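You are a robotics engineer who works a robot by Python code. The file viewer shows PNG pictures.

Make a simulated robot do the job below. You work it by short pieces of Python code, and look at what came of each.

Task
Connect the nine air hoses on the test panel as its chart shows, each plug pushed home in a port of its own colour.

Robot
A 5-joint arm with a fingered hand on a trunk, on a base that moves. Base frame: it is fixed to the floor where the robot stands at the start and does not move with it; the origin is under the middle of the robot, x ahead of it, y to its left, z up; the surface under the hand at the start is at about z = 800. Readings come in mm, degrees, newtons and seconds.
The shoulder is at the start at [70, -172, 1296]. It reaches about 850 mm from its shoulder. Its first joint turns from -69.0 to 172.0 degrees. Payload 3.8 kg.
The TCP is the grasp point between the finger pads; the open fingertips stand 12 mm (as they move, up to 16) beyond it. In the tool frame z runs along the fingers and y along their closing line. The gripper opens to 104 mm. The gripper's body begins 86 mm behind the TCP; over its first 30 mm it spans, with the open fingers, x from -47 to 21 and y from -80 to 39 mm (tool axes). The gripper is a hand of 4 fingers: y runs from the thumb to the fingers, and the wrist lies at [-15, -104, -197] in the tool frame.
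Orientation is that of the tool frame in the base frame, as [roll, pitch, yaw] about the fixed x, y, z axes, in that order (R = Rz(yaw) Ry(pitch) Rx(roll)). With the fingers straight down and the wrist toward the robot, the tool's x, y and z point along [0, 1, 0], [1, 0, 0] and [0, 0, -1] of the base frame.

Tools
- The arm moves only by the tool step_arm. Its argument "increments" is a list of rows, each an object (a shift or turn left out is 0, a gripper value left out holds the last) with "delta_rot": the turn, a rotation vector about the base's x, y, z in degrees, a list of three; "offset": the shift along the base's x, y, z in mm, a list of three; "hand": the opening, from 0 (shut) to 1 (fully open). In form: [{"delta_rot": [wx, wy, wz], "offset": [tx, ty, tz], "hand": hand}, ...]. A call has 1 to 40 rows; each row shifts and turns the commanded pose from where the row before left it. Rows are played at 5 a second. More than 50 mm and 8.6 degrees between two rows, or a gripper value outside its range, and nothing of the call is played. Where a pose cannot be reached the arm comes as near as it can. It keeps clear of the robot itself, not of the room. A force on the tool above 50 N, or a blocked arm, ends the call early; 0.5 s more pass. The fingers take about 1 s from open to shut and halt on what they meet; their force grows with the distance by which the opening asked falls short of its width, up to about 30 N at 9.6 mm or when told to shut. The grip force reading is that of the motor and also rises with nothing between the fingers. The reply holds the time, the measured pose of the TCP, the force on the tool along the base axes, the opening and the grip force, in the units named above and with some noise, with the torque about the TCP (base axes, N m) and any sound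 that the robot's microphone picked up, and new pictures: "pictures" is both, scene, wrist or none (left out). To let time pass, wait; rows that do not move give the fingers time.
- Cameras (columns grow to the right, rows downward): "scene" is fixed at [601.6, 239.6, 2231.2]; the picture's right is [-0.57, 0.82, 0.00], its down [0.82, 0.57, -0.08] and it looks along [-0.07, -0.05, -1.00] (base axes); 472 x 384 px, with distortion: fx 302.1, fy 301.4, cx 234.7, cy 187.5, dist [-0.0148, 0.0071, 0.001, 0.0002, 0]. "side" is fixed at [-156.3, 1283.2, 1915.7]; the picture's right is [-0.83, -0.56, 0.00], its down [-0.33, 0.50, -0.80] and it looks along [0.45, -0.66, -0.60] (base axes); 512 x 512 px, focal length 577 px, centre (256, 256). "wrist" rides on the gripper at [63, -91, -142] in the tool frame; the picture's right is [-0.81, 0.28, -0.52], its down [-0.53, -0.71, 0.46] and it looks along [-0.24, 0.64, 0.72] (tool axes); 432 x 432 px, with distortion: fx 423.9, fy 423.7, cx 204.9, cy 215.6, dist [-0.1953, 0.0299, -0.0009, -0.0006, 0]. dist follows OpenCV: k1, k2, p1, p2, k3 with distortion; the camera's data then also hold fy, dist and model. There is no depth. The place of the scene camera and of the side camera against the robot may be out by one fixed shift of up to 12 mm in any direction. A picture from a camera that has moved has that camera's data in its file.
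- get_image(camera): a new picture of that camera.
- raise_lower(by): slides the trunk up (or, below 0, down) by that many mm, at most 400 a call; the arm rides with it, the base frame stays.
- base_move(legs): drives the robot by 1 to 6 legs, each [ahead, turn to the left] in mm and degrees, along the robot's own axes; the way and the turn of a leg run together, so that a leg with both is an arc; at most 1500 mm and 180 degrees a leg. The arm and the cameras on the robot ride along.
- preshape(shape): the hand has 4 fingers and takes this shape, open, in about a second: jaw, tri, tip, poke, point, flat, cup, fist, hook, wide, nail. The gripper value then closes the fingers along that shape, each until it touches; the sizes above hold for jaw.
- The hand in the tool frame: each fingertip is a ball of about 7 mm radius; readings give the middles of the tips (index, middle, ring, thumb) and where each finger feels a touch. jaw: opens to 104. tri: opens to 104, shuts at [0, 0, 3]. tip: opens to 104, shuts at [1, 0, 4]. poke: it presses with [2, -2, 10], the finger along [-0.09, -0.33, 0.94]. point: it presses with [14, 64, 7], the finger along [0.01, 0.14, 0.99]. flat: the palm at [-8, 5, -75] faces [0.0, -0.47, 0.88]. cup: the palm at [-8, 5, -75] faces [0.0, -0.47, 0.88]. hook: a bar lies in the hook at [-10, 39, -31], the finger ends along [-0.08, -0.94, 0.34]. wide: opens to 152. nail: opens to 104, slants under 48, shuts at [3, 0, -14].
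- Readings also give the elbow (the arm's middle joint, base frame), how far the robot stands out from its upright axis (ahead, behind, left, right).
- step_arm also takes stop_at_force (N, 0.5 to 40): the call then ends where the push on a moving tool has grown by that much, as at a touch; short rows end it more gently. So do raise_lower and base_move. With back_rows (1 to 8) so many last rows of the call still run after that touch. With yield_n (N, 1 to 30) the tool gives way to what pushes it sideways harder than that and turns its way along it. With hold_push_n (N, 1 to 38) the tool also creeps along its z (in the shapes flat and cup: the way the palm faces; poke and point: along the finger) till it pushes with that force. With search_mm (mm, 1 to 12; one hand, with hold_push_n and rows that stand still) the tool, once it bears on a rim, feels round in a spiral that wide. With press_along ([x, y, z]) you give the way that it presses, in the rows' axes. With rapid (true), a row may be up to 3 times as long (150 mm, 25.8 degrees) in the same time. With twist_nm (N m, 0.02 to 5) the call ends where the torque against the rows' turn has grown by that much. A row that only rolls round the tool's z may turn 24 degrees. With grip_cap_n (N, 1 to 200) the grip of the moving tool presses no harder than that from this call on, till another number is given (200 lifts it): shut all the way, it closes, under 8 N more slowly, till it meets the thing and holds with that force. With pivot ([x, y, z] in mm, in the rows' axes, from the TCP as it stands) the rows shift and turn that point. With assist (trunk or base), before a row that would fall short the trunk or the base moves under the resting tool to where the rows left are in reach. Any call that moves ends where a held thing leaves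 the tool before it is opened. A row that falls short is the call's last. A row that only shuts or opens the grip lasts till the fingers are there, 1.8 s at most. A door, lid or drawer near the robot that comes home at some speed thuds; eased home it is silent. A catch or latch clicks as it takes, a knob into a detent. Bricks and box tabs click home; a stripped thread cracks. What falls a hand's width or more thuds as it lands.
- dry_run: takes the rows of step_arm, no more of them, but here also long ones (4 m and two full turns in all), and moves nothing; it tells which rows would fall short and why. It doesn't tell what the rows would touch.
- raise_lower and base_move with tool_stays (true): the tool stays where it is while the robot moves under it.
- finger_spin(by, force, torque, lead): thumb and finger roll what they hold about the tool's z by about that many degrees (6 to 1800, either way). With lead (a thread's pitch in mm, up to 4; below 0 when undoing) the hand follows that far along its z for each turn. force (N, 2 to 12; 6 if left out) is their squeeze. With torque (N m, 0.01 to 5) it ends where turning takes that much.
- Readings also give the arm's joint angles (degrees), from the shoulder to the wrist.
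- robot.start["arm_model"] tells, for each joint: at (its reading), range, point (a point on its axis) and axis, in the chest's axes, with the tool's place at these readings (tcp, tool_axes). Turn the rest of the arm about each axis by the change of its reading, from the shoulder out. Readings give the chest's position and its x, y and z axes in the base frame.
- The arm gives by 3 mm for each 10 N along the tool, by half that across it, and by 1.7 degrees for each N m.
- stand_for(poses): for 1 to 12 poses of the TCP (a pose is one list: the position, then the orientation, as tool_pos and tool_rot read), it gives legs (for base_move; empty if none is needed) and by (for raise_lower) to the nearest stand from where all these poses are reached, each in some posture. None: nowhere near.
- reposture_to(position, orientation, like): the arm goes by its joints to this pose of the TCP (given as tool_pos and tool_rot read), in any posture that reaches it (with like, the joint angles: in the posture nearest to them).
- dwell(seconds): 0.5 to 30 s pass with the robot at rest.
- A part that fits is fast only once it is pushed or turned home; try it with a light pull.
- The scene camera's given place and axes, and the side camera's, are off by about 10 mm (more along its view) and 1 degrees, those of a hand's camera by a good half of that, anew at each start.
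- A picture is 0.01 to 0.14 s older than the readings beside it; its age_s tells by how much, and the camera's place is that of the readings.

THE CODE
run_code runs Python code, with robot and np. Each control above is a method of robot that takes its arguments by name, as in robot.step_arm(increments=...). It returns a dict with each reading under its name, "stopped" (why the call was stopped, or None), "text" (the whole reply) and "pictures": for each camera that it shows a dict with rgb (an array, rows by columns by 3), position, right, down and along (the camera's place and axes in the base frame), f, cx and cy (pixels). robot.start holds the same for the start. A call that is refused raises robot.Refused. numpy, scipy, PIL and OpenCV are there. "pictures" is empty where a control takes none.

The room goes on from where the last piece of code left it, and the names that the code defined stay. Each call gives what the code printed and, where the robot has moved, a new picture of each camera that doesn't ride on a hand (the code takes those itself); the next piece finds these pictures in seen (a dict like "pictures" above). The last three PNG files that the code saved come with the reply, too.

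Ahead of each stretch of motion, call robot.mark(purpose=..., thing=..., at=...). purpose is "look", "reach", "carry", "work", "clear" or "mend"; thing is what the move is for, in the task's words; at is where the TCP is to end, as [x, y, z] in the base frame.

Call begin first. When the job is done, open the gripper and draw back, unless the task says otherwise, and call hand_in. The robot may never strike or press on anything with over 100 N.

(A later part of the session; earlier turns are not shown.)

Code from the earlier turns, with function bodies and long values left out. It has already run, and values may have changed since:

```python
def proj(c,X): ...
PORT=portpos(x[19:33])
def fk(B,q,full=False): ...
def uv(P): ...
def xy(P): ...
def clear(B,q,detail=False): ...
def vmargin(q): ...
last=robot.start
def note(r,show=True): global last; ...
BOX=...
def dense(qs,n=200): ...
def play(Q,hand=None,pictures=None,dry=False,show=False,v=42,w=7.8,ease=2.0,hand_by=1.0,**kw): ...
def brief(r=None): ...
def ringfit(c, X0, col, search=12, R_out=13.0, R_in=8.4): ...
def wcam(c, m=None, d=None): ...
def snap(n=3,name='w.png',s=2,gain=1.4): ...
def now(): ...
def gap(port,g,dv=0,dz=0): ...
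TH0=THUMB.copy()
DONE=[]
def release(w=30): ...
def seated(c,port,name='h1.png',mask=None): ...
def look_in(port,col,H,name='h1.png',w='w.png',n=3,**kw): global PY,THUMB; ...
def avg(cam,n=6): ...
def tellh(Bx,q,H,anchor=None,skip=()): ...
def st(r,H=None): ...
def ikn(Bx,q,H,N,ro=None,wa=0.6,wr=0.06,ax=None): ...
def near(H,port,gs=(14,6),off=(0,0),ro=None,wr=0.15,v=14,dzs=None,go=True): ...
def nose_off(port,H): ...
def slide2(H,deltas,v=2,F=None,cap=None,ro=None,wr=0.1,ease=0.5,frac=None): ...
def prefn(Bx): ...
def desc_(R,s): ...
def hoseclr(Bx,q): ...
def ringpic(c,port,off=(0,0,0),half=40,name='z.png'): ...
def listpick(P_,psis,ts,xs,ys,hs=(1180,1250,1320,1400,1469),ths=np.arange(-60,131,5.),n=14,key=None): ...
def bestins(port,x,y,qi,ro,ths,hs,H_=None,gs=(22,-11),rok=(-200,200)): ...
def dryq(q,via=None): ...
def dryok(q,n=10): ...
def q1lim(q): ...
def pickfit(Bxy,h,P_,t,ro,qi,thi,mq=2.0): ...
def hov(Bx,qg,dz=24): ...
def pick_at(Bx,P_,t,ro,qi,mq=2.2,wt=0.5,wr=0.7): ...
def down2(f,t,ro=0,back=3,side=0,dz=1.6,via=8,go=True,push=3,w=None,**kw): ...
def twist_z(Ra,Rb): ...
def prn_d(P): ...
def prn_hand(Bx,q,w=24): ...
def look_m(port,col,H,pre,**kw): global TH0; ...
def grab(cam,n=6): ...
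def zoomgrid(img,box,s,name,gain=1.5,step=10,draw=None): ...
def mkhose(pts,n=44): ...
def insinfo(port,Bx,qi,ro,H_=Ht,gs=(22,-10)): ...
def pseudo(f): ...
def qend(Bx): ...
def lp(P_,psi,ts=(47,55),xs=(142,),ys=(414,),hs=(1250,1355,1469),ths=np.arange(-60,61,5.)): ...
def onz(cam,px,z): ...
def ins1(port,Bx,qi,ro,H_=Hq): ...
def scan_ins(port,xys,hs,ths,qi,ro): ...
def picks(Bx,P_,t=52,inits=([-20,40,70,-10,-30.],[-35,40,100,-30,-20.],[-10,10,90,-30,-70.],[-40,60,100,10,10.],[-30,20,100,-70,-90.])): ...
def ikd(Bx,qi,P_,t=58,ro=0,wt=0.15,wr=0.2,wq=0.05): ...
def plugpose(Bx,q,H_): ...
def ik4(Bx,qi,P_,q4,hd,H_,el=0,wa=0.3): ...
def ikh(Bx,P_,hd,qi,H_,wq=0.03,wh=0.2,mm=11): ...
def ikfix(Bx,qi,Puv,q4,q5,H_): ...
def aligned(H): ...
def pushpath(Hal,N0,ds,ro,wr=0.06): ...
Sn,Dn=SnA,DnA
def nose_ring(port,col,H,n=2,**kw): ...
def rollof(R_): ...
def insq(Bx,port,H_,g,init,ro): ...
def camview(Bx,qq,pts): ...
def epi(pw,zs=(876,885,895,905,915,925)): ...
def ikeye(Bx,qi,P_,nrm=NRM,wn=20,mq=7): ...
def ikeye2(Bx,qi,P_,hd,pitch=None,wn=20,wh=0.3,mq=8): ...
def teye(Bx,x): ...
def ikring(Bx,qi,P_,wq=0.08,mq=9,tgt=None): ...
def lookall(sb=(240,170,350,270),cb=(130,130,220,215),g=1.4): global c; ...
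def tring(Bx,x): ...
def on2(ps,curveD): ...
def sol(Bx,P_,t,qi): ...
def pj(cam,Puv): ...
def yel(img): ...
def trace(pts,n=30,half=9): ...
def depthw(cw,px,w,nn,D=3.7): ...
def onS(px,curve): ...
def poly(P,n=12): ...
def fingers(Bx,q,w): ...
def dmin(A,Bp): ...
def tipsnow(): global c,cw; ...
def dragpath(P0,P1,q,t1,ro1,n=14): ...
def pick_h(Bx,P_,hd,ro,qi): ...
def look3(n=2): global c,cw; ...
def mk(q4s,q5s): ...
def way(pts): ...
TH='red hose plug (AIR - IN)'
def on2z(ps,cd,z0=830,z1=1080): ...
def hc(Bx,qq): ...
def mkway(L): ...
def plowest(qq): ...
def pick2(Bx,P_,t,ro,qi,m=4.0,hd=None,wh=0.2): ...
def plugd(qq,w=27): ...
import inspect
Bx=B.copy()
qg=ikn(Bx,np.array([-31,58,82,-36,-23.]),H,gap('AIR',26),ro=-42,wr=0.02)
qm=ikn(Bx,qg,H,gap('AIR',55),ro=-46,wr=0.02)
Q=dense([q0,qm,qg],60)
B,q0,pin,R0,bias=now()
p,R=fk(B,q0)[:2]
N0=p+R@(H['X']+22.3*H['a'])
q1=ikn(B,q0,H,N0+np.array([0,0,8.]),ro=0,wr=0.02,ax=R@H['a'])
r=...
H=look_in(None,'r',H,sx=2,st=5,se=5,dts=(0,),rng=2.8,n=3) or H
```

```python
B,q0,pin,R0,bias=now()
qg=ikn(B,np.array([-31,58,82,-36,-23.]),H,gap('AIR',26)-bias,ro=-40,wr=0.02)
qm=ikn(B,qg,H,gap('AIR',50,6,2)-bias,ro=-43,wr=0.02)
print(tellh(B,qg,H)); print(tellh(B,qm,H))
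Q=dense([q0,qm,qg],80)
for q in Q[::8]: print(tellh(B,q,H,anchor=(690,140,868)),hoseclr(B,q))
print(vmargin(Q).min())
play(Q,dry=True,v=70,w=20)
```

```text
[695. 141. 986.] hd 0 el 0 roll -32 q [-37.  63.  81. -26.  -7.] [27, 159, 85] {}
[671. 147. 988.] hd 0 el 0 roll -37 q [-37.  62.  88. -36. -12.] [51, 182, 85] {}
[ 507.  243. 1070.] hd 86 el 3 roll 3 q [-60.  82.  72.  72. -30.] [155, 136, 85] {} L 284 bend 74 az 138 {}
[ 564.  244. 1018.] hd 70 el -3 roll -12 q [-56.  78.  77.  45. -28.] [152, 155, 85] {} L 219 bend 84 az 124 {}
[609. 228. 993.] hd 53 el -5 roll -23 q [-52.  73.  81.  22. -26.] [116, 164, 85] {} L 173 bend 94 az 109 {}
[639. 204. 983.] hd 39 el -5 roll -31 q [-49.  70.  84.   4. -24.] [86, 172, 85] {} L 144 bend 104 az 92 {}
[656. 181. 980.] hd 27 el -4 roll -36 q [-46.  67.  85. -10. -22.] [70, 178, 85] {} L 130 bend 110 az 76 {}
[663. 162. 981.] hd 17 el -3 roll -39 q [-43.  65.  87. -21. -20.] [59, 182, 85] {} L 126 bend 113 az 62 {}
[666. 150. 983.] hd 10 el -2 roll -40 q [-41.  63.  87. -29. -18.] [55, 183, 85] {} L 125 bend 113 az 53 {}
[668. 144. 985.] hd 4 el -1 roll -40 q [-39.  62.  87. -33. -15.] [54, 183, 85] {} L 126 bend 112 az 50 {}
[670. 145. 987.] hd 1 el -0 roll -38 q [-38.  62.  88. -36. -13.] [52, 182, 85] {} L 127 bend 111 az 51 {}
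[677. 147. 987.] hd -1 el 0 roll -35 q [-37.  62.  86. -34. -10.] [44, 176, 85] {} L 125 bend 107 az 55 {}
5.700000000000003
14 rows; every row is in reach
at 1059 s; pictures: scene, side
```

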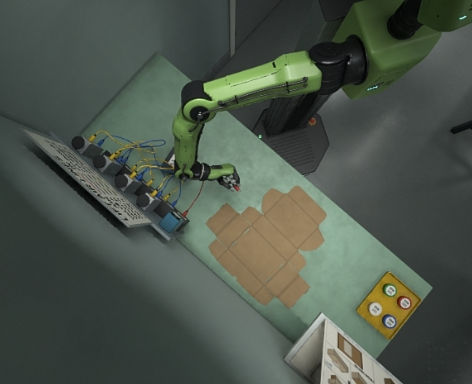

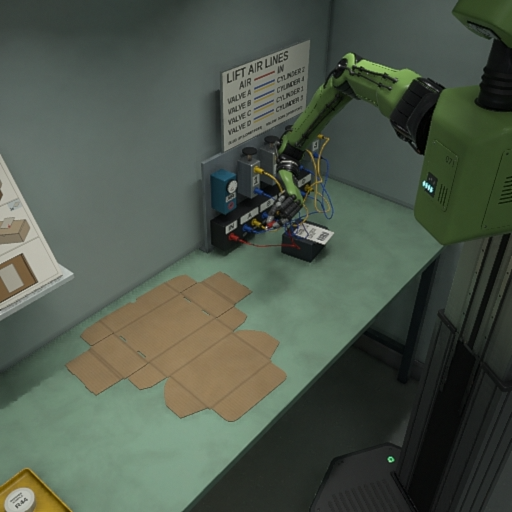

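```python
r=play(Q,v=22,w=5.5,grip_cap_n=14); brief(); st(r,H)
H=look_in('AIR','r',H,sx=2,st=5,se=5,dts=(0,),rng=2.8,n=3) or H
```

```text
t 1063.6 tcp uv [691.8 143.6 990. ] B [   0.2  267.3   51.8 1481.8] q [-36.6  62.9  81.1 -25.9  -7. ] F uv [ 0.  -0.4 -0.8] w 9.5 gf 5.6 bias [-0.2 -0.5  0.9] [ 0.1  0.  -0. ] stopped None
t 1063.6 F [0.0, -0.4, -0.8] w 9.5 gf 5.6 tips [1.0, 12.1, 4.1] [0.4, -12.5, 3.2] touch [[1.0, 7.6, 3.4], None, None, [2.1, -6.8, 2.9]] z 987.7 [0.3 0.3]
in hand [-0.08 -0.1   6.44 47.98  5.02] sd [0.4  0.5  0.83 0.9  0.81] 75 75 0.3
rings {}
plug centre from the tips middle: along 2.6, outward 1.3; tips apart 24.6 w 9.5 gf 5.6 [[1.0, 7.6, 3.4], None, None, [2.1, -6.8, 2.9]]
   e from the tips -0.6
nose-port uv [-25.4  -0.2   1.4] axis off deg [-2.3  3.9]
at 1064 s; pictures: scene, side, w.png, h1.png
```

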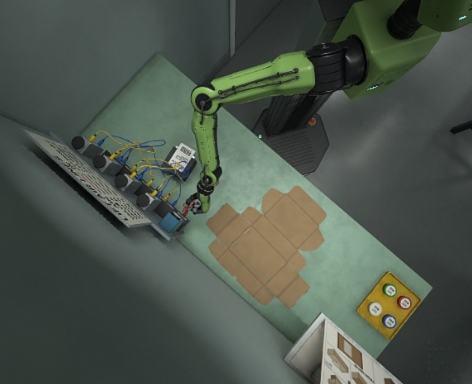

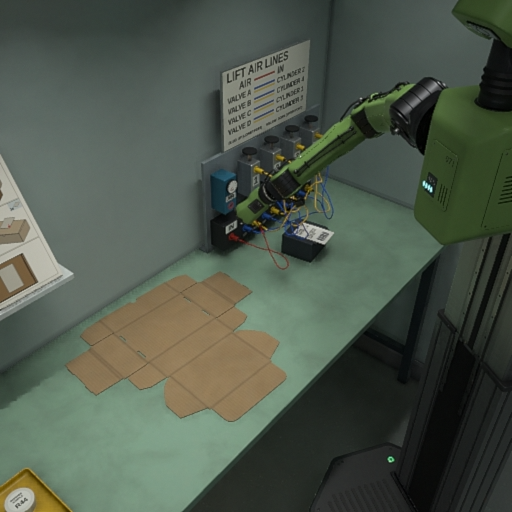

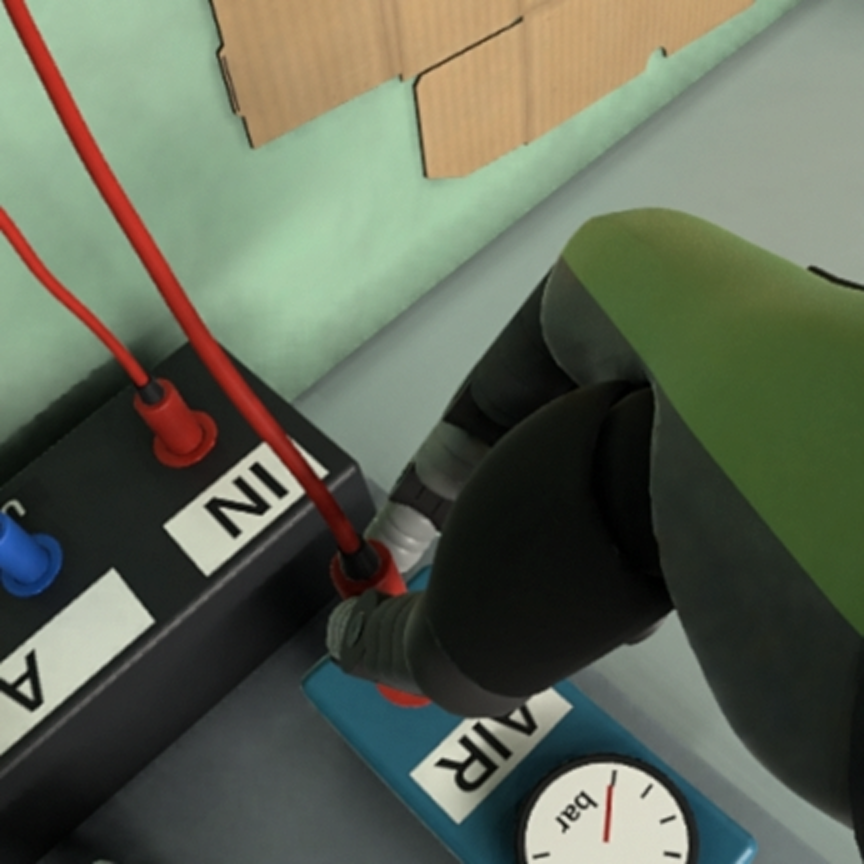

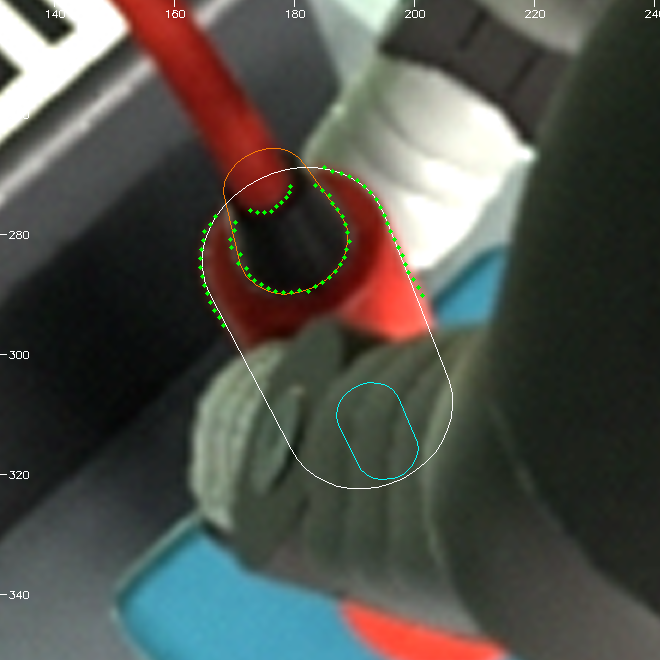

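```python
Hn,Nn,ro_,c=nose_ring('AIR','r',H,n=4)
w=wcam(c)
for k,col in (('IN','r'),('Ab','b'),('AIR','r')):
    fr=ringfit(w,PORT[k],col,6)
    print(k,None if not fr else (uv(fr['X']-PORT[k]).round(2),round(fr['rad'],2),fr['n']))
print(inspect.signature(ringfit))
seated(c,'IN',name='h2.png',mask=TH0+[-6,22])
# overlay predicted AIR ring
import cv2
from PIL import Image, ImageDraw
img=np.clip(w['rgb'].astype(float)*1.3,0,255).astype(np.uint8)
x0,y0,x1,y1=150,290,260,400; S=8
im=Image.fromarray(img[y0:y1,x0:x1]).resize(((x1-x0)*S,(y1-y0)*S),Image.BICUBIC); d=ImageDraw.Draw(im)
for rad,colr in ((10,'yellow'),(4,'cyan')):
    pts=[proj(w,PORT['AIR']+xy([0,rad*np.cos(a),rad*np.sin(a)])) for a in np.linspace(0,2*np.pi,60)]
    d.line([((p[0]-x0+.5)*S,(p[1]-y0+.5)*S) for p in pts],fill=colr)
im.save('a.png')
```

```text
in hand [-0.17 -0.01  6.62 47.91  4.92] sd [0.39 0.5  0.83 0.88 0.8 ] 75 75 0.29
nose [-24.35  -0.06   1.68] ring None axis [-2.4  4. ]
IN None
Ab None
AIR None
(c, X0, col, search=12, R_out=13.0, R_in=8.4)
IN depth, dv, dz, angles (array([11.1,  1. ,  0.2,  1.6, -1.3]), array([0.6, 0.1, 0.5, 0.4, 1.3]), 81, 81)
at 1064 s; pictures: h1.png, h2.png, a.png
```

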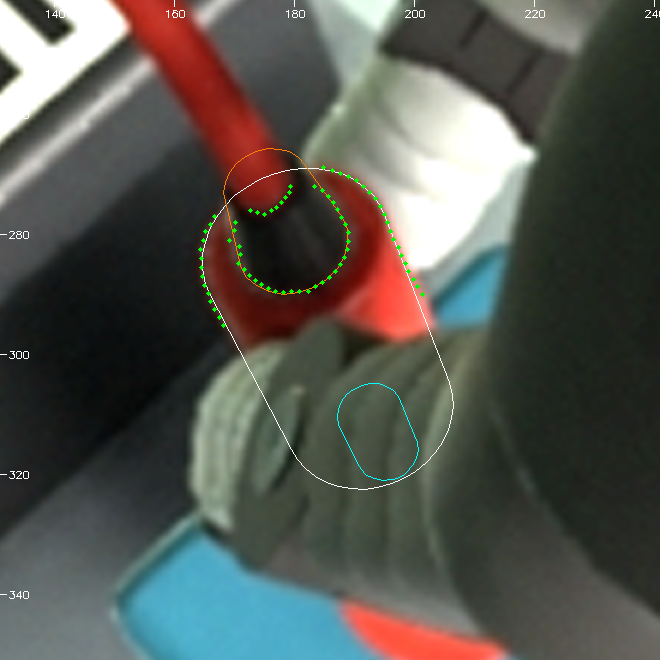

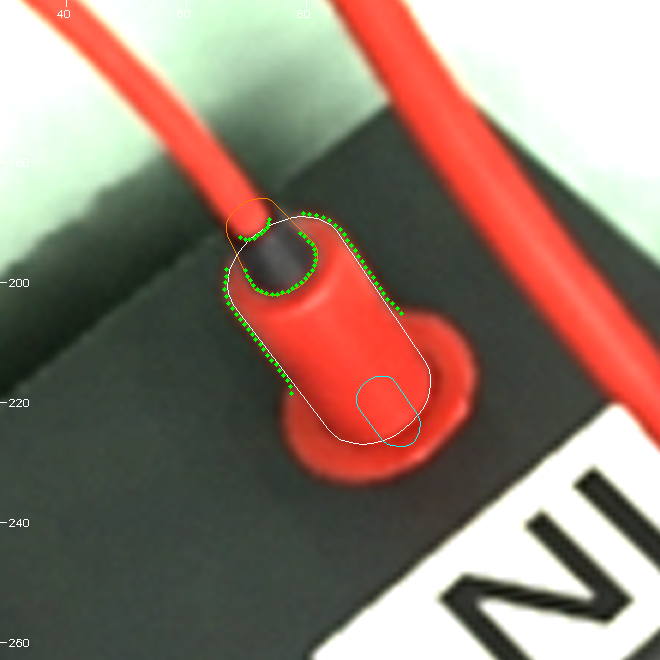

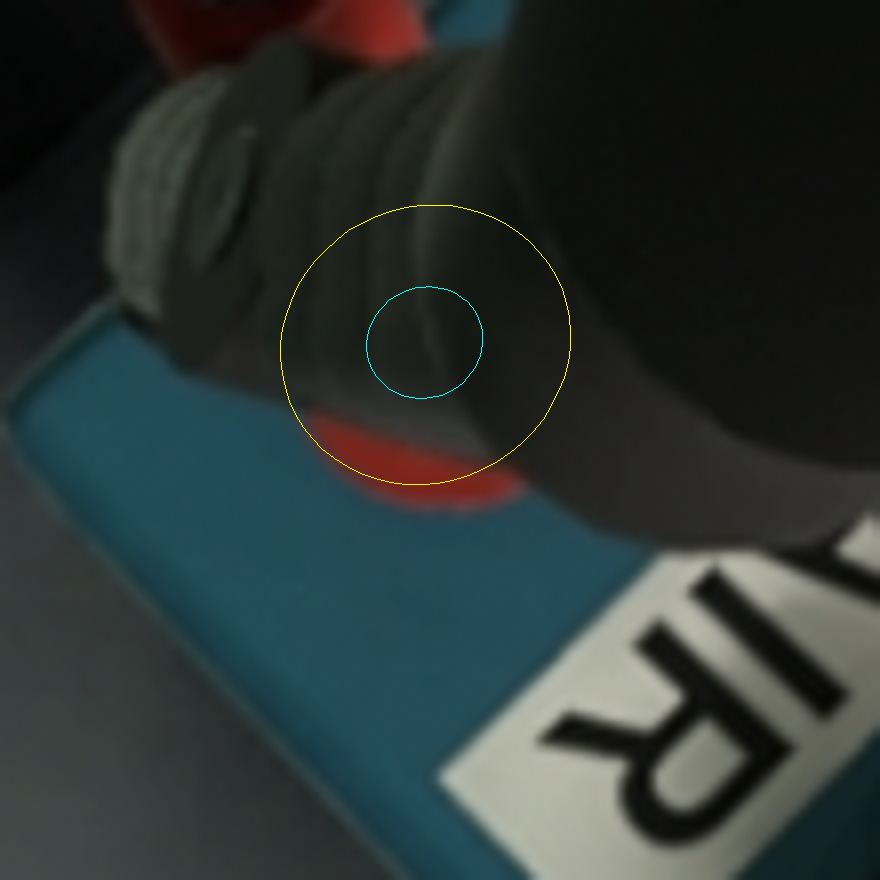

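```python
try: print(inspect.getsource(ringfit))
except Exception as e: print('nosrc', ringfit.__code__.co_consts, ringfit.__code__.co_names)
from scipy.ndimage import map_coordinates
from scipy.optimize import least_squares
I=w['rgb'].astype(float); red=I[...,0]-0.5*(I[...,1]+I[...,2])
def arcpts(P0,angs,r0=7,r1=17):
    out=[]
    for a in angs:
        rs=np.arange(r0,r1,0.05); px=np.array([proj(w,P0+xy([0,r*np.cos(a),r*np.sin(a)])) for r in rs])
        v=map_coordinates(red,[px[:,1],px[:,0]],order=1); hi=v.max(); lo=np.median(v[-20:])
        if hi-lo<50: continue
        i=np.where(v>(hi+lo)/2)[0].max()
        out.append((np.degrees(a),rs[i],hi,lo))
    return np.array(out)
A=arcpts(PORT['AIR'],np.radians(np.arange(0,360,5))); print(A.round(1))
A2=arcpts(PORT['IN'],np.radians(np.arange(0,360,10))); print(A2.round(1))
```

```text
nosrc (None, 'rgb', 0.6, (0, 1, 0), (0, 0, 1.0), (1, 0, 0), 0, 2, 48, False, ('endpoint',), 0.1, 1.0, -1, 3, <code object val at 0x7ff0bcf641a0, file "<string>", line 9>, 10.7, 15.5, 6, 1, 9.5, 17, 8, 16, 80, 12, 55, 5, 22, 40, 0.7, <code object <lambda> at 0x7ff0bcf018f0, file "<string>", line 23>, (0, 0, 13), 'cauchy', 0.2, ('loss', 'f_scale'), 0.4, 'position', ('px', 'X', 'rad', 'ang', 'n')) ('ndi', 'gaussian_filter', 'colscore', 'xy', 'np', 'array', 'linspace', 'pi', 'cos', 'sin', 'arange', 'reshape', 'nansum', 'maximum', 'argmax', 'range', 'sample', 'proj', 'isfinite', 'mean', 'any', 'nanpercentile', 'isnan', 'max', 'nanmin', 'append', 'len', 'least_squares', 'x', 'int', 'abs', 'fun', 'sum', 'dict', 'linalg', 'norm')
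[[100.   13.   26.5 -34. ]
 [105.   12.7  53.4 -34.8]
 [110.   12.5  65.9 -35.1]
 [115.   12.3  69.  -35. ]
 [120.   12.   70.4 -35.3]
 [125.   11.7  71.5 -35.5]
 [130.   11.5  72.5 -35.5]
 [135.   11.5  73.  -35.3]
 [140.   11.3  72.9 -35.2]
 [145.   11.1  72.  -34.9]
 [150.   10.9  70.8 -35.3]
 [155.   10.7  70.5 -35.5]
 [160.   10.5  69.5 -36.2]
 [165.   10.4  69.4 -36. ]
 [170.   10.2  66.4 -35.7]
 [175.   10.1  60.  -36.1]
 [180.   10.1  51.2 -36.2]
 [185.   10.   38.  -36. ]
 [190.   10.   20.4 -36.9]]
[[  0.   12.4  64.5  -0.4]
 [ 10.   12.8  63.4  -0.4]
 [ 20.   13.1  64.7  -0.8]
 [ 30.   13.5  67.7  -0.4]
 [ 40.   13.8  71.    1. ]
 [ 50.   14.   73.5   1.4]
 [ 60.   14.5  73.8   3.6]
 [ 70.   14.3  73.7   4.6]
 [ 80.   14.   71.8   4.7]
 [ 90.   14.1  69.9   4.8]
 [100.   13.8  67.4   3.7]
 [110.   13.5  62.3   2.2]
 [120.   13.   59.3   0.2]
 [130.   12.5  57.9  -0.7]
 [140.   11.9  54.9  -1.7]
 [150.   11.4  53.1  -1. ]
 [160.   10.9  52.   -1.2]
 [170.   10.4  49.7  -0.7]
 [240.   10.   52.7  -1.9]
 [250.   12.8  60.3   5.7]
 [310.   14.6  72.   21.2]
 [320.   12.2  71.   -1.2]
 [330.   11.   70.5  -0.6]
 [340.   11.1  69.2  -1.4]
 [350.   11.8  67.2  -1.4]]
at 1064 s; pictures: none, as the robot has not moved
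```

```python
print('cam uv',uv(w['position']-PORT['AIR']).round(1))
# rectified view of the plane of the port face
def rect(P0,du,v0,v1,z0,z1,S=8):
    vs=np.arange(v1,v0,-1/S); zs=np.arange(z1,z0,-1/S); V,Z=np.meshgrid(vs,zs)
    P=P0+np.array([xy([du,0,0])])+V.reshape(-1,1)*xy([0,1,0])+Z.reshape(-1,1)*np.array([0,0,1.])
    px=proj(w,P); out=np.stack([map_coordinates(I[...,k],[px[:,1],px[:,0]],order=3) for k in range(3)],-1).reshape(V.shape+(3,))
    im=Image.fromarray(np.clip(out*1.5,0,255).astype(np.uint8)); d=ImageDraw.Draw(im)
    for v in range(int(np.ceil(v0/10))*10,v1,10): d.line([((v1-v)*S,0),((v1-v)*S,8)],fill='yellow'); d.text(((v1-v)*S+2,8),str(v),fill='yellow')
    for z in range(int(np.ceil(z0/10))*10,z1,10): d.line([(0,(z1-z)*S),(8,(z1-z)*S)],fill='yellow'); d.text((10,(z1-z)*S),str(z),fill='yellow')
    d.line([(v1*S,0),(v1*S,im.size[1])],fill='cyan'); d.line([(0,z1*S),(im.size[0],z1*S)],fill='cyan')
    return im
rect(PORT['AIR'],3,-45,45,-35,80).save('a.png')
rect(PORT['IN'],0,-30,30,-25,50).save('b.png')
names=[k for k,v in list(globals().items()) if isinstance(v,dict) and ('rgb' in v or 'rg' in v or 'rad' in v)]
print(names)
for k in names:
    v=globals()[k]
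    if 'rad' in v: print(k,v['rad'],v['n'])
    if 'rg' in v: print(k,{kk:(round(float(ff['rad']),2),ff['n']) for kk,ff in v['rg'].items()})
```

```text
cam uv [-218.6  -26.    83.5]
['w', 'S0', 'D0', 'W0', 'sA', 'dA', 'W1', 'D1', 'c', 'c1', 'Sn', 'Dn', 'wt', 'wc', 'old', 'c2', 'c_a', 'pc', 'C', 'cw', 'SnA', 'DnA', 'cA', 'wA', 'cB', 'wB', 'cC', 'wC', 'wD', 'cE', 'wE', 'cRet']
at 1064 s; pictures: a.png, b.png
```

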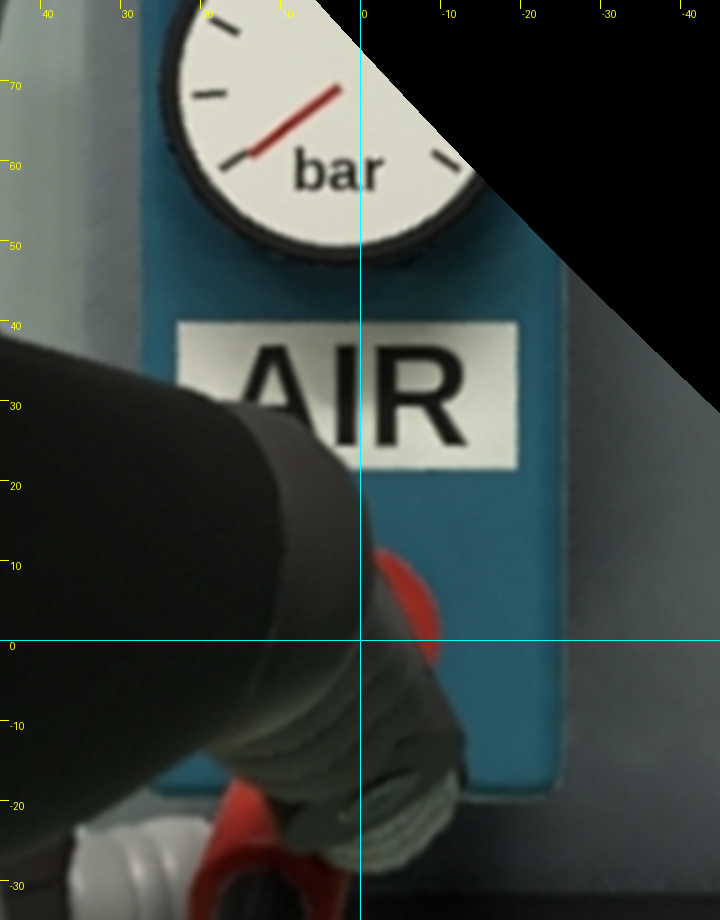

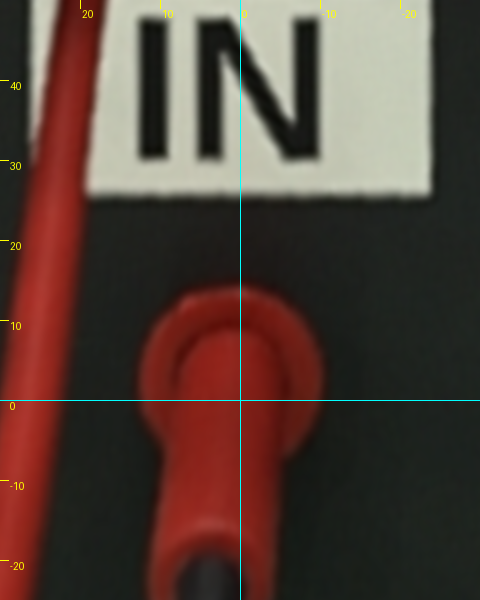

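```python
H=Hn; dv,dz=1.4,1.0
robot.mark(purpose='work',thing=TH,at=list(map(float,np.round(PORT['AIR']+xy([-18,0,0]),0))))
near(H,'AIR',(13,6),(dv,dz),None,dzs=(0.3,0),wr=0.01,go=False)
```

```text
[708. 142. 987.] hd -0 el 0 roll -23 q [-40.  67.  75. -10.   3.] [13, 141, 85] {'gauge_hand': 29}
[715. 142. 987.] hd -0 el 0 roll -21 q [-38.  66.  73.  -6.   3.] [6, 134, 85] {'gauge_hand': 22}
at 1064 s; pictures: none, as the robot has not moved
```

```python
B,q0,pin,R0,bias=now(); qq=q0
for g in (20,13,6,0,-4,-8,-12):
    qq=ikn(B,qq,H,gap('AIR',g,dv,dz)-bias,None,wr=0.01); print(g,tellh(B,qq,H))
print('with roll held')
qq=q0
for g in (20,13,6,0,-4,-8,-12):
    qq=ikn(B,qq,H,gap('AIR',g,dv,dz)-bias,-32,wr=0.08); p,R=fk(B,qq)[:2]; print(g,tellh(B,qq,H),np.degrees(uv(R@H['a'])[1:]).round(1))
print(BOX['gauge'],BOX['air'])
```

```text
20 [701. 142. 987.] hd -0 el 0 roll -25 q [-41.  67.  78. -13.   2.] [20, 147, 85] {}
13 [708. 142. 987.] hd -0 el 0 roll -23 q [-40.  67.  75. -10.   3.] [13, 140, 85] {'gauge_hand': 28}
6 [715. 142. 987.] hd -0 el 0 roll -21 q [-38.  66.  73.  -6.   3.] [6, 134, 85] {'gauge_hand': 22}
0 [721. 142. 987.] hd -0 el 0 roll -19 q [-37.  66.  70.  -3.   4.] [0, 128, 85] {'air_hand': 26, 'gauge_hand': 16}
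-4 [725. 142. 987.] hd -0 el 0 roll -17 q [-36.  65.  68.  -0.   4.] [-4, 125, 83] {'air_hand': 22, 'gauge_hand': 11}
-8 [729. 142. 987.] hd -0 el 0 roll -15 q [-35.  65.  66.   2.   4.] [-8, 121, 81] {'air_hand': 18, 'gauge_hand': 7}
-12 [733. 142. 987.] hd -0 el 0 roll -13 q [-34.  64.  64.   5.   4.] [-12, 118, 78] {'air_hand': 13, 'gauge_hand': 3}
with roll held
20 [701. 142. 987.] hd 0 el 0 roll -25 q [-41.  67.  78. -13.   2.] [20, 147, 85] {} [0.1 0.2]
13 [708. 142. 987.] hd 0 el 0 roll -23 q [-40.  67.  75. -10.   2.] [13, 141, 85] {'gauge_hand': 29} [0.1 0.2]
6 [715. 142. 987.] hd 0 el 0 roll -21 q [-38.  66.  73.  -7.   3.] [6, 134, 85] {'gauge_hand': 22} [0.  0.3]
0 [721. 142. 987.] hd 0 el 0 roll -19 q [-37.  65.  70.  -4.   3.] [0, 129, 85] {'air_hand': 26, 'gauge_hand': 16} [0.  0.4]
-4 [725. 142. 987.] hd 0 el 0 roll -18 q [-36.  65.  69.  -2.   3.] [-4, 125, 84] {'air_hand': 22, 'gauge_hand': 12} [0.  0.5]
-8 [729. 142. 987.] hd -0 el 1 roll -16 q [-35.  64.  67.   1.   3.] [-8, 122, 82] {'air_hand': 18, 'gauge_hand': 8} [-0.   0.5]
-12 [733. 142. 987.] hd -0 el 1 roll -15 q [-34.  64.  65.   3.   3.] [-12, 118, 80] {'air_hand': 14, 'gauge_hand': 4} [-0.1  0.7]
(array([ 729.77,  116.38, 1028.06]), array([ 746.77,  164.38, 1076.06])) (array([743.27, 113.38, 964.06]), array([ 826.77,  167.38, 1086.06]))
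at 1064 s; pictures: none, as the robot has not moved
```

```python
near(H,'AIR',(13,6),(dv,dz),None,dzs=(0.3,0),wr=0.01)
Hn,Nn,ro_,c=nose_ring('AIR','r',H,n=4)
w=wcam(c); I=w['rgb'].astype(float); red=I[...,0]-0.5*(I[...,1]+I[...,2])
rect(PORT['AIR'],3,-45,45,-35,80).save('a.png')
```

```text
[708. 142. 987.] hd -0 el 0 roll -23 q [-40.  67.  75. -10.   3.] [13, 141, 85] {'gauge_hand': 29}
[715. 142. 987.] hd -0 el 0 roll -21 q [-38.  66.  73.  -6.   3.] [6, 134, 85] {'gauge_hand': 22}
t 1064.7 tcp uv [708.9 141.6 991. ] B [   0.2  267.2   51.8 1481.8] q [-38.6  66.2  72.5  -6.    3.2] F uv [ 0.1  0.1 -1.2] w 9.5 gf 6.3 bias [-0.3 -0.6  0.9] [ 0.  -0.   0.1] stopped None
t 1064.7 F [0.1, 0.1, -1.2] w 9.5 gf 6.3 tips [1.0, 12.1, 4.1] [0.4, -12.5, 3.2] touch [[1.3, 7.6, 4.4], None, None, [1.3, -7.8, 3.2]] z 988.2 [0.5 0.3]
in hand [-0.26  0.17  6.54 46.81  5.36] sd [0.38 0.5  0.84 0.6  0.9 ] 74 76 0.24
nose [-7.17  0.35  0.96] ring None axis [1.1 0.7]
at 1065 s; pictures: scene, side, w.png, h1.png, a.png
```

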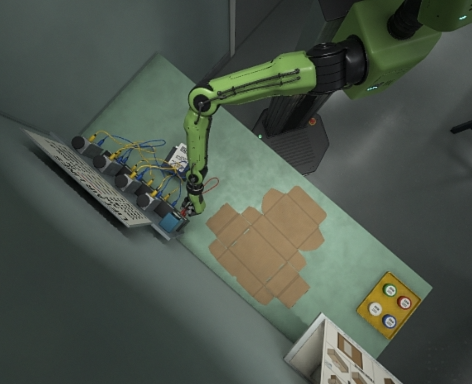

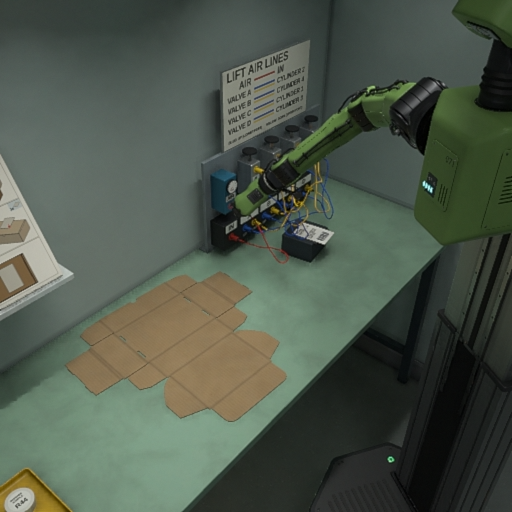

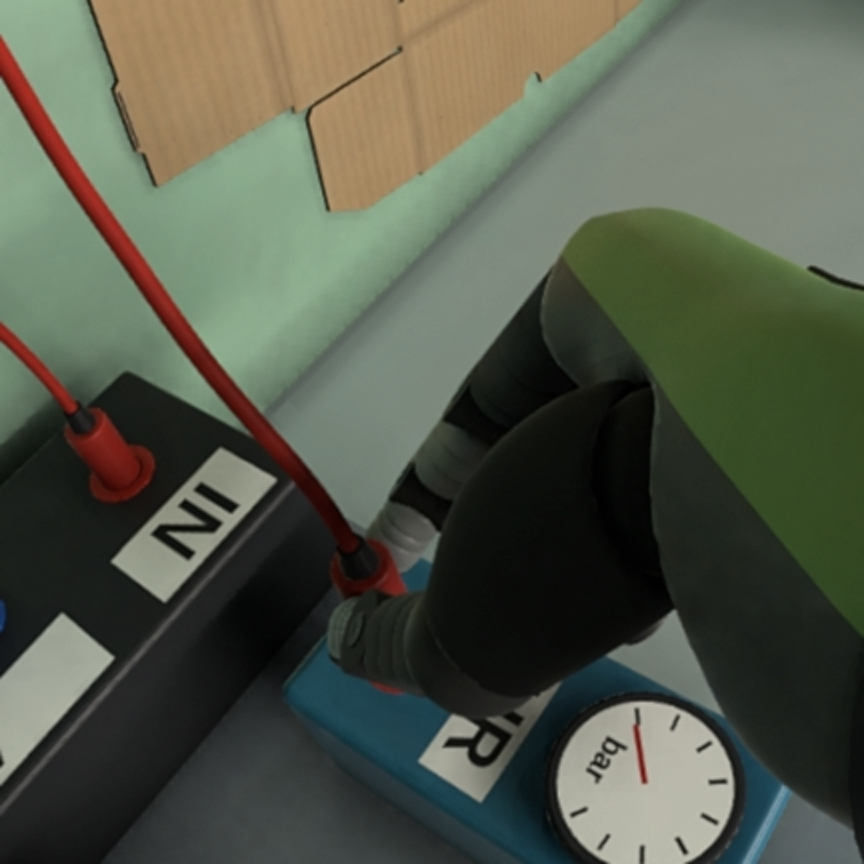

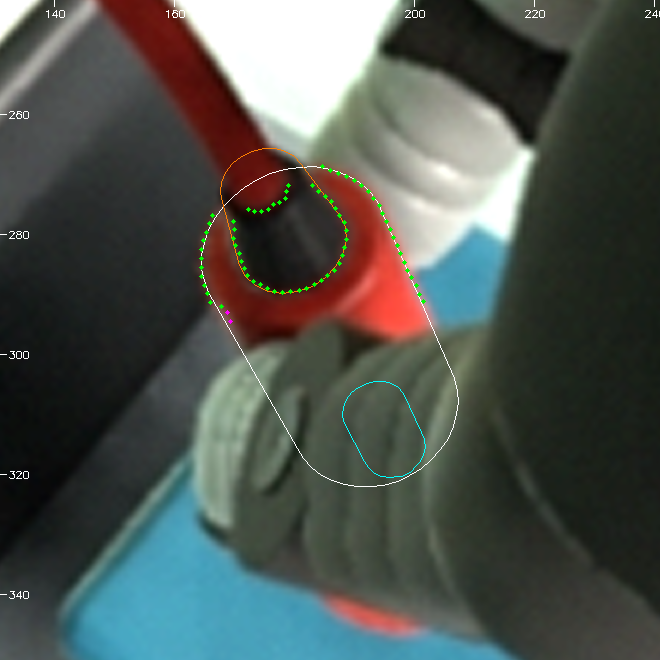

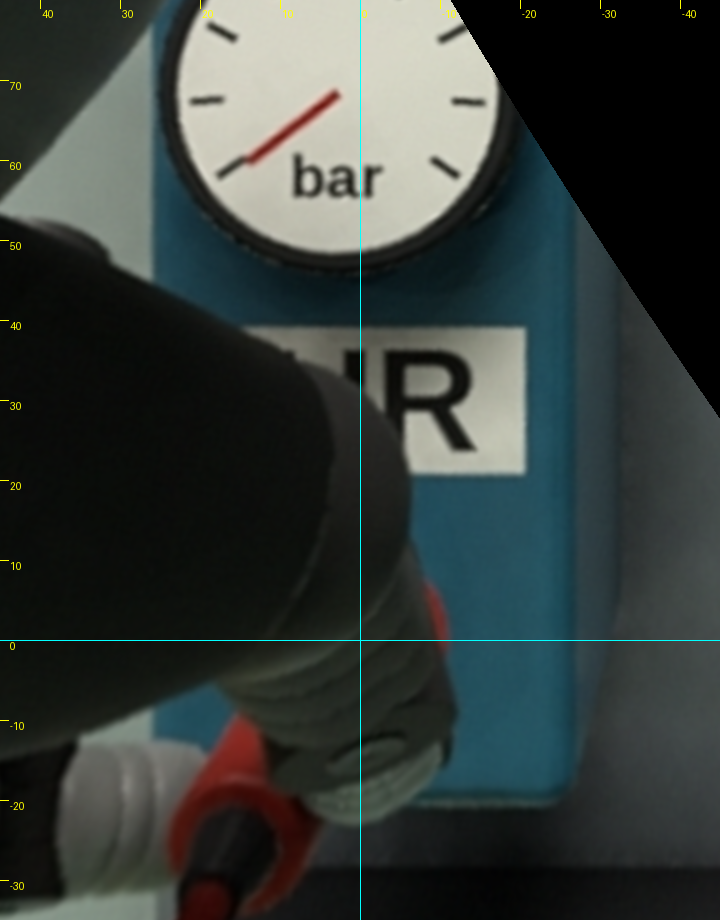

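```python
d=np.array([-6.8,-0.05,0.4])
r=slide2(H,[(-d[0]-3,-d[1],-d[2]+.2),(-d[0]+5,-d[1],-d[2]+.2)],v=3,F=5,cap=14,wr=0.01)
print(nose_off('AIR',H))
Hn,Nn,ro_,c=nose_ring('AIR','r',H,n=4)
```

```text
t 1066.3 tcp uv [719.8 143.8 990.2] B [  -1.4  266.5   51.8 1483. ] q [-35.5  64.7  67.8   0.    3.8] F uv [-3.8 -0.7  0.4] w 9.6 gf 10.9 bias [ 0.8  0.  -1.2] [-0.1 -0.1 -0.1] stopped None
   heard None
t 1066.3 F [-3.8, -0.3, 0.4] w 9.6 gf 10.9 tips [1.5, 10.4, 3.8] [0.0, -12.2, 3.7] touch [[1.1, 7.6, 3.6], None, None, [2.1, -7.1, 3.7]] z 988.0 [ 0.6 -0.9]
[ 3.32  1.72 -0.12]
in hand [ 0.35  0.3   6.66 46.51  2.03] sd [0.38 0.49 0.82 0.73 0.75] 77 77 0.18
nose [3.25 0.91 0.73] ring None axis [-2.6  2.2]
at 1067 s; pictures: scene, side, w.png, h1.png
```

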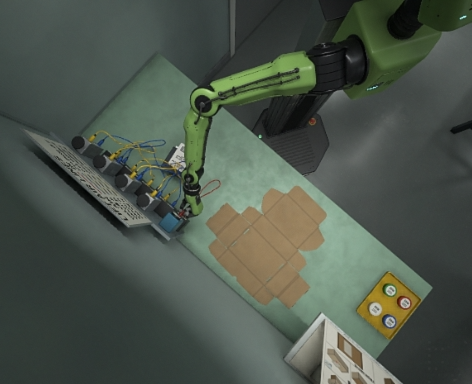

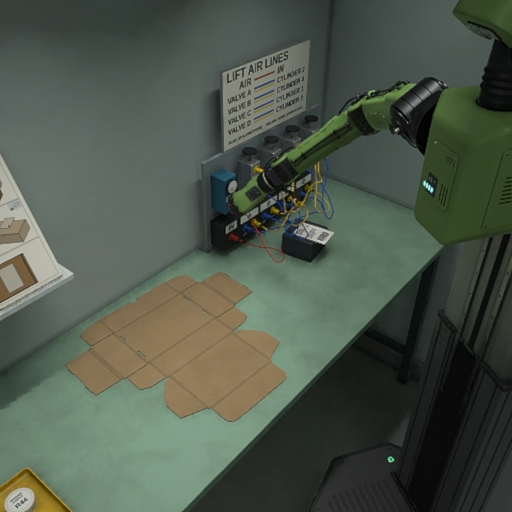

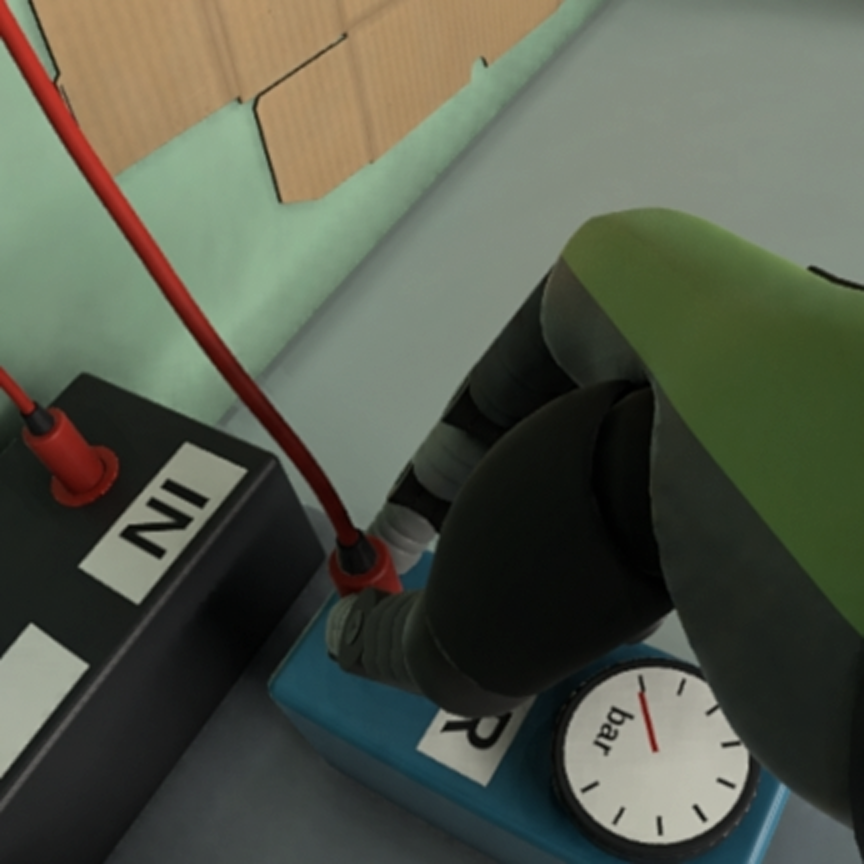

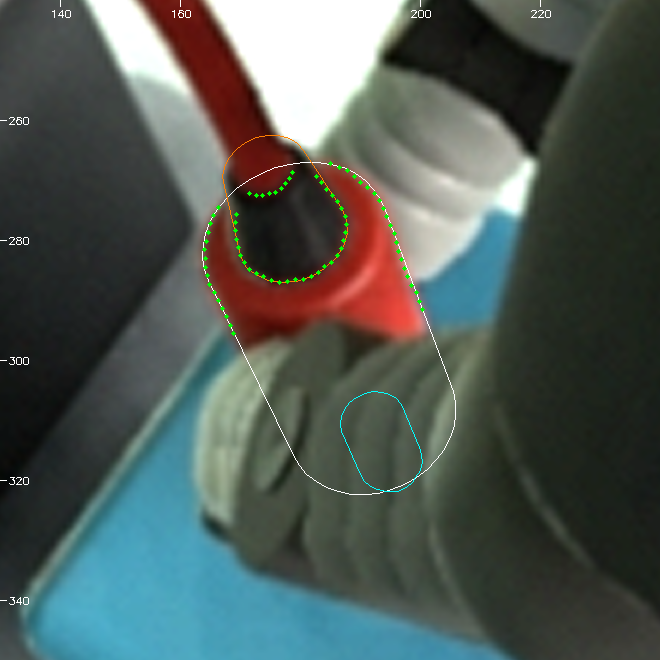

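```python
H=Hn; Hal,N0=aligned(H)
Qp=pushpath(Hal,N0,[(2,0,0),(6.5,0,.2),(11,0,.4)],desc_(now()[3],-1)[2],wr=0.02)
r=play(Qp,v=2.4,ease=.5,stop_at_force=15,grip_cap_n=24); brief(); print('heard',r.get('heard')); st(r,H); print(nose_off('AIR',H))
```

```text
[726. 141. 988.] hd -0 el 0 roll -16 q [-35.  65.  67.   1.   4.] [-4, 125, 81] {'air_hand': 20, 'gauge_hand': 11} [ 2.  -1.2  1. ]
[730. 141. 988.] hd -0 el 0 roll -14 q [-34.  64.  65.   4.   4.] [-9, 121, 78] {'air_hand': 16, 'gauge_hand': 6} [ 6.5 -1.4  1.2]
[735. 141. 988.] hd -0 el 0 roll -12 q [-33.  63.  62.   7.   5.] [-13, 117, 75] {'air_hand': 11, 'gauge_hand': 2} [11.  -1.6  1.5]
t 1068.1 tcp uv [727.2 142.8 993.2] B [  -2.9  268.6   51.8 1482.9] q [-33.   63.6  62.4   7.7   4.9] F uv [-9.4  1.1 -0.2] w 7.7 gf 23.7 bias [ 0.9 -2.1  0.9] [-0.1 -0.1 -0.1] stopped None
heard snap
t 1068.1 F [-9.2, 2.0, -0.2] w 7.7 gf 23.7 tips [1.2, 9.6, 3.9] [1.3, -9.9, 3.5] touch [[1.6, 6.6, 4.9], None, None, [1.5, -6.8, 3.0]] z 990.2 [0.4 0.4]
[10.33  1.23  2.21]
at 1068 s; pictures: scene, side
```

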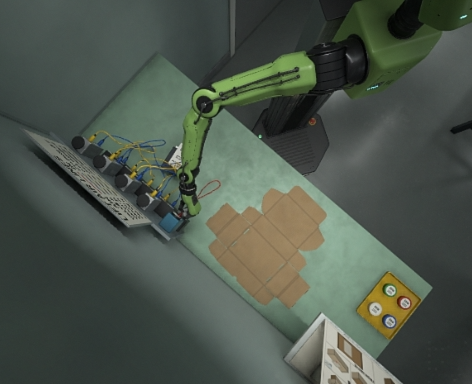

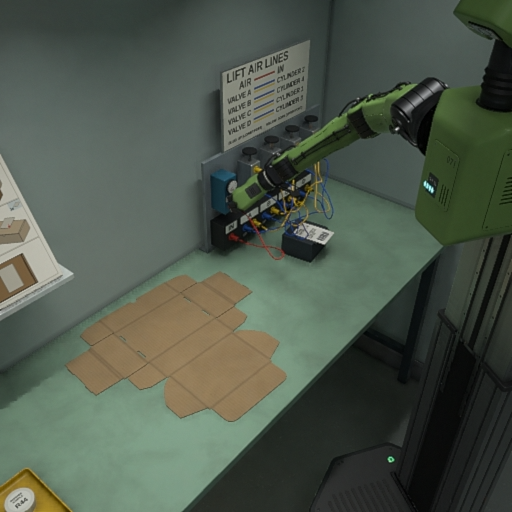

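```python
Fu=uv(last['ft_force'])[0]
r=slide2(H,[(-(5-Fu)/1.75,0,-0.5)],v=4,wr=0.02,frac=(0,))
print(nose_off('AIR',H))
c=snap(3,gain=1.4,name='w.png')
```

```text
t 1069.2 tcp uv [726.2 139.5 991.7] B [   0.1  266.3   51.8 1483. ] q [-35.1  64.8  65.9   2.4   4.5] F uv [ 3.8 -0.8  0.5] w 7.5 gf 21.7 bias [ 1.  -0.5 -1.5] [0.  0.  0.2] stopped None
   heard None
t 1069.2 F [3.7, -1.2, 0.5] w 7.5 gf 21.7 tips [5.4, 9.9, 3.9] [-2.0, -11.5, 2.2] touch [[3.7, 6.7, 4.6], None, None, [0.4, -5.7, 4.1]] z 989.6 [ 1.1 -3.9]
[ 9.37 -2.98  1.71]
at 1070 s; pictures: scene, side, w.png
```

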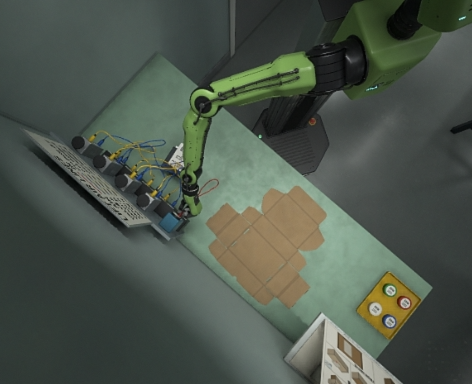

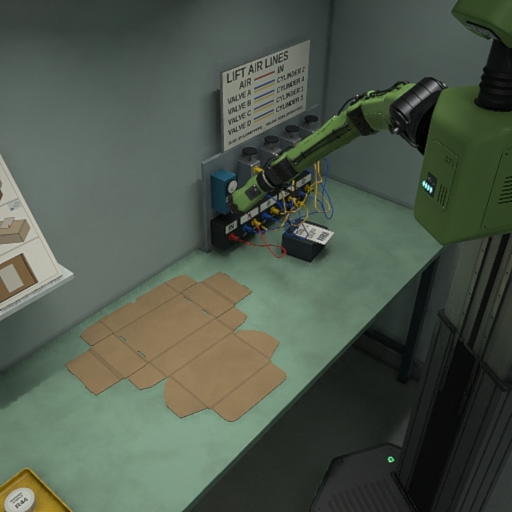

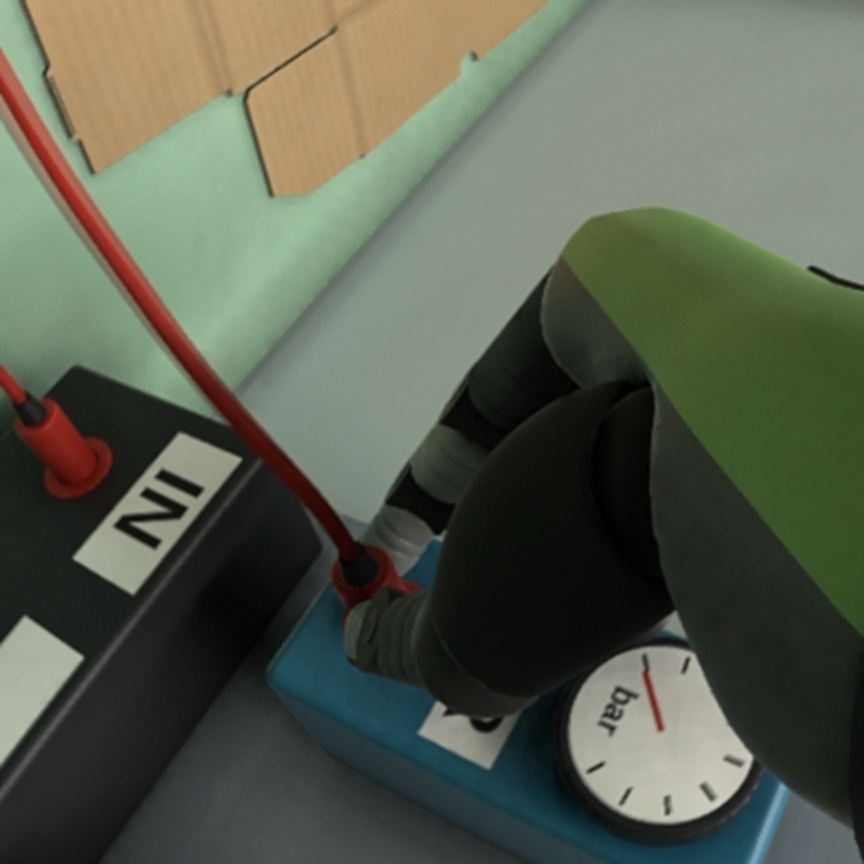

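```python
DONE.append('AIR')
robot.mark(purpose='clear',thing=TH,at=list(map(float,np.round(xy([520,170,1100]),0))))
release(27); brief()
c=snap(4,gain=1.4,name='w.png'); seated(c,'AIR',mask=TH0+[-6,22])
B,q0,pin,R0,bias=now(); p0,Rq=fk(B,q0)[:2]
print('tool z in uv',uv(Rq[:,2]).round(2),'tool y',uv(Rq[:,1]).round(2))
for qq in ([-43,70.5,75,1,-7],[-40,68,74,0,-3],[-44,68,85,0,-7],[-50,70,100,0,-10],[-52,66,112,0,-10]):
    qq=np.array(qq,float); p,R=fk(B,qq)[:2]; print(qq,uv(p).round(0),uv(R[:,2]).round(2),uv(R[:,1]).round(2),{k:v for k,v in clear(B,qq,True).items() if v<40},hoseclr(B,qq),vmargin(qq[None]))
```

```text
t 1071.2 tcp uv [722.6 141.2 991.2] B [  -0.2  266.8   51.8 1481.5] q [-35.1  64.7  66.3   1.8   4.1] F uv [-1.3  0.2  0.2] w 27.6 gf 0.1 bias [-1.3  0.1  0. ] [ 0. -0.  0.] stopped None
AIR depth, dv, dz, angles (array([ 8.7, -0.1,  0.1,  1.9,  0.4]), array([0.8, 0.3, 0.4, 0.4, 0.8]), 79, 81)
tool z in uv [ 0.74 -0.24 -0.63] tool y [ 0.09  0.96 -0.27]
[-43.   70.5  75.    1.   -7. ] [ 701.  168. 1003.] [ 0.81 -0.12 -0.57] [-0.18  0.88 -0.44] {} {} [23.]
[-40.  68.  74.   0.  -3.] [703. 170. 998.] [ 0.79 -0.16 -0.59] [-0.09  0.92 -0.37] {'gauge_hand': 39} {} [26.]
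[-44.  68.  85.   0.  -7.] [639. 226. 988.] [ 0.76 -0.   -0.65] [-0.28  0.9  -0.33] {} {} [22.]
[-50.  70. 100.   0. -10.] [541. 290. 995.] [ 0.67  0.2  -0.72] [-0.51  0.83 -0.24] {} {} [16.]
[-52.  66. 112.   0. -10.] [ 448.  339. 1012.] [ 0.54  0.35 -0.76] [-0.59  0.81 -0.05] {} {} [14.]
at 1071 s; pictures: scene, side, w.png, h1.png
```

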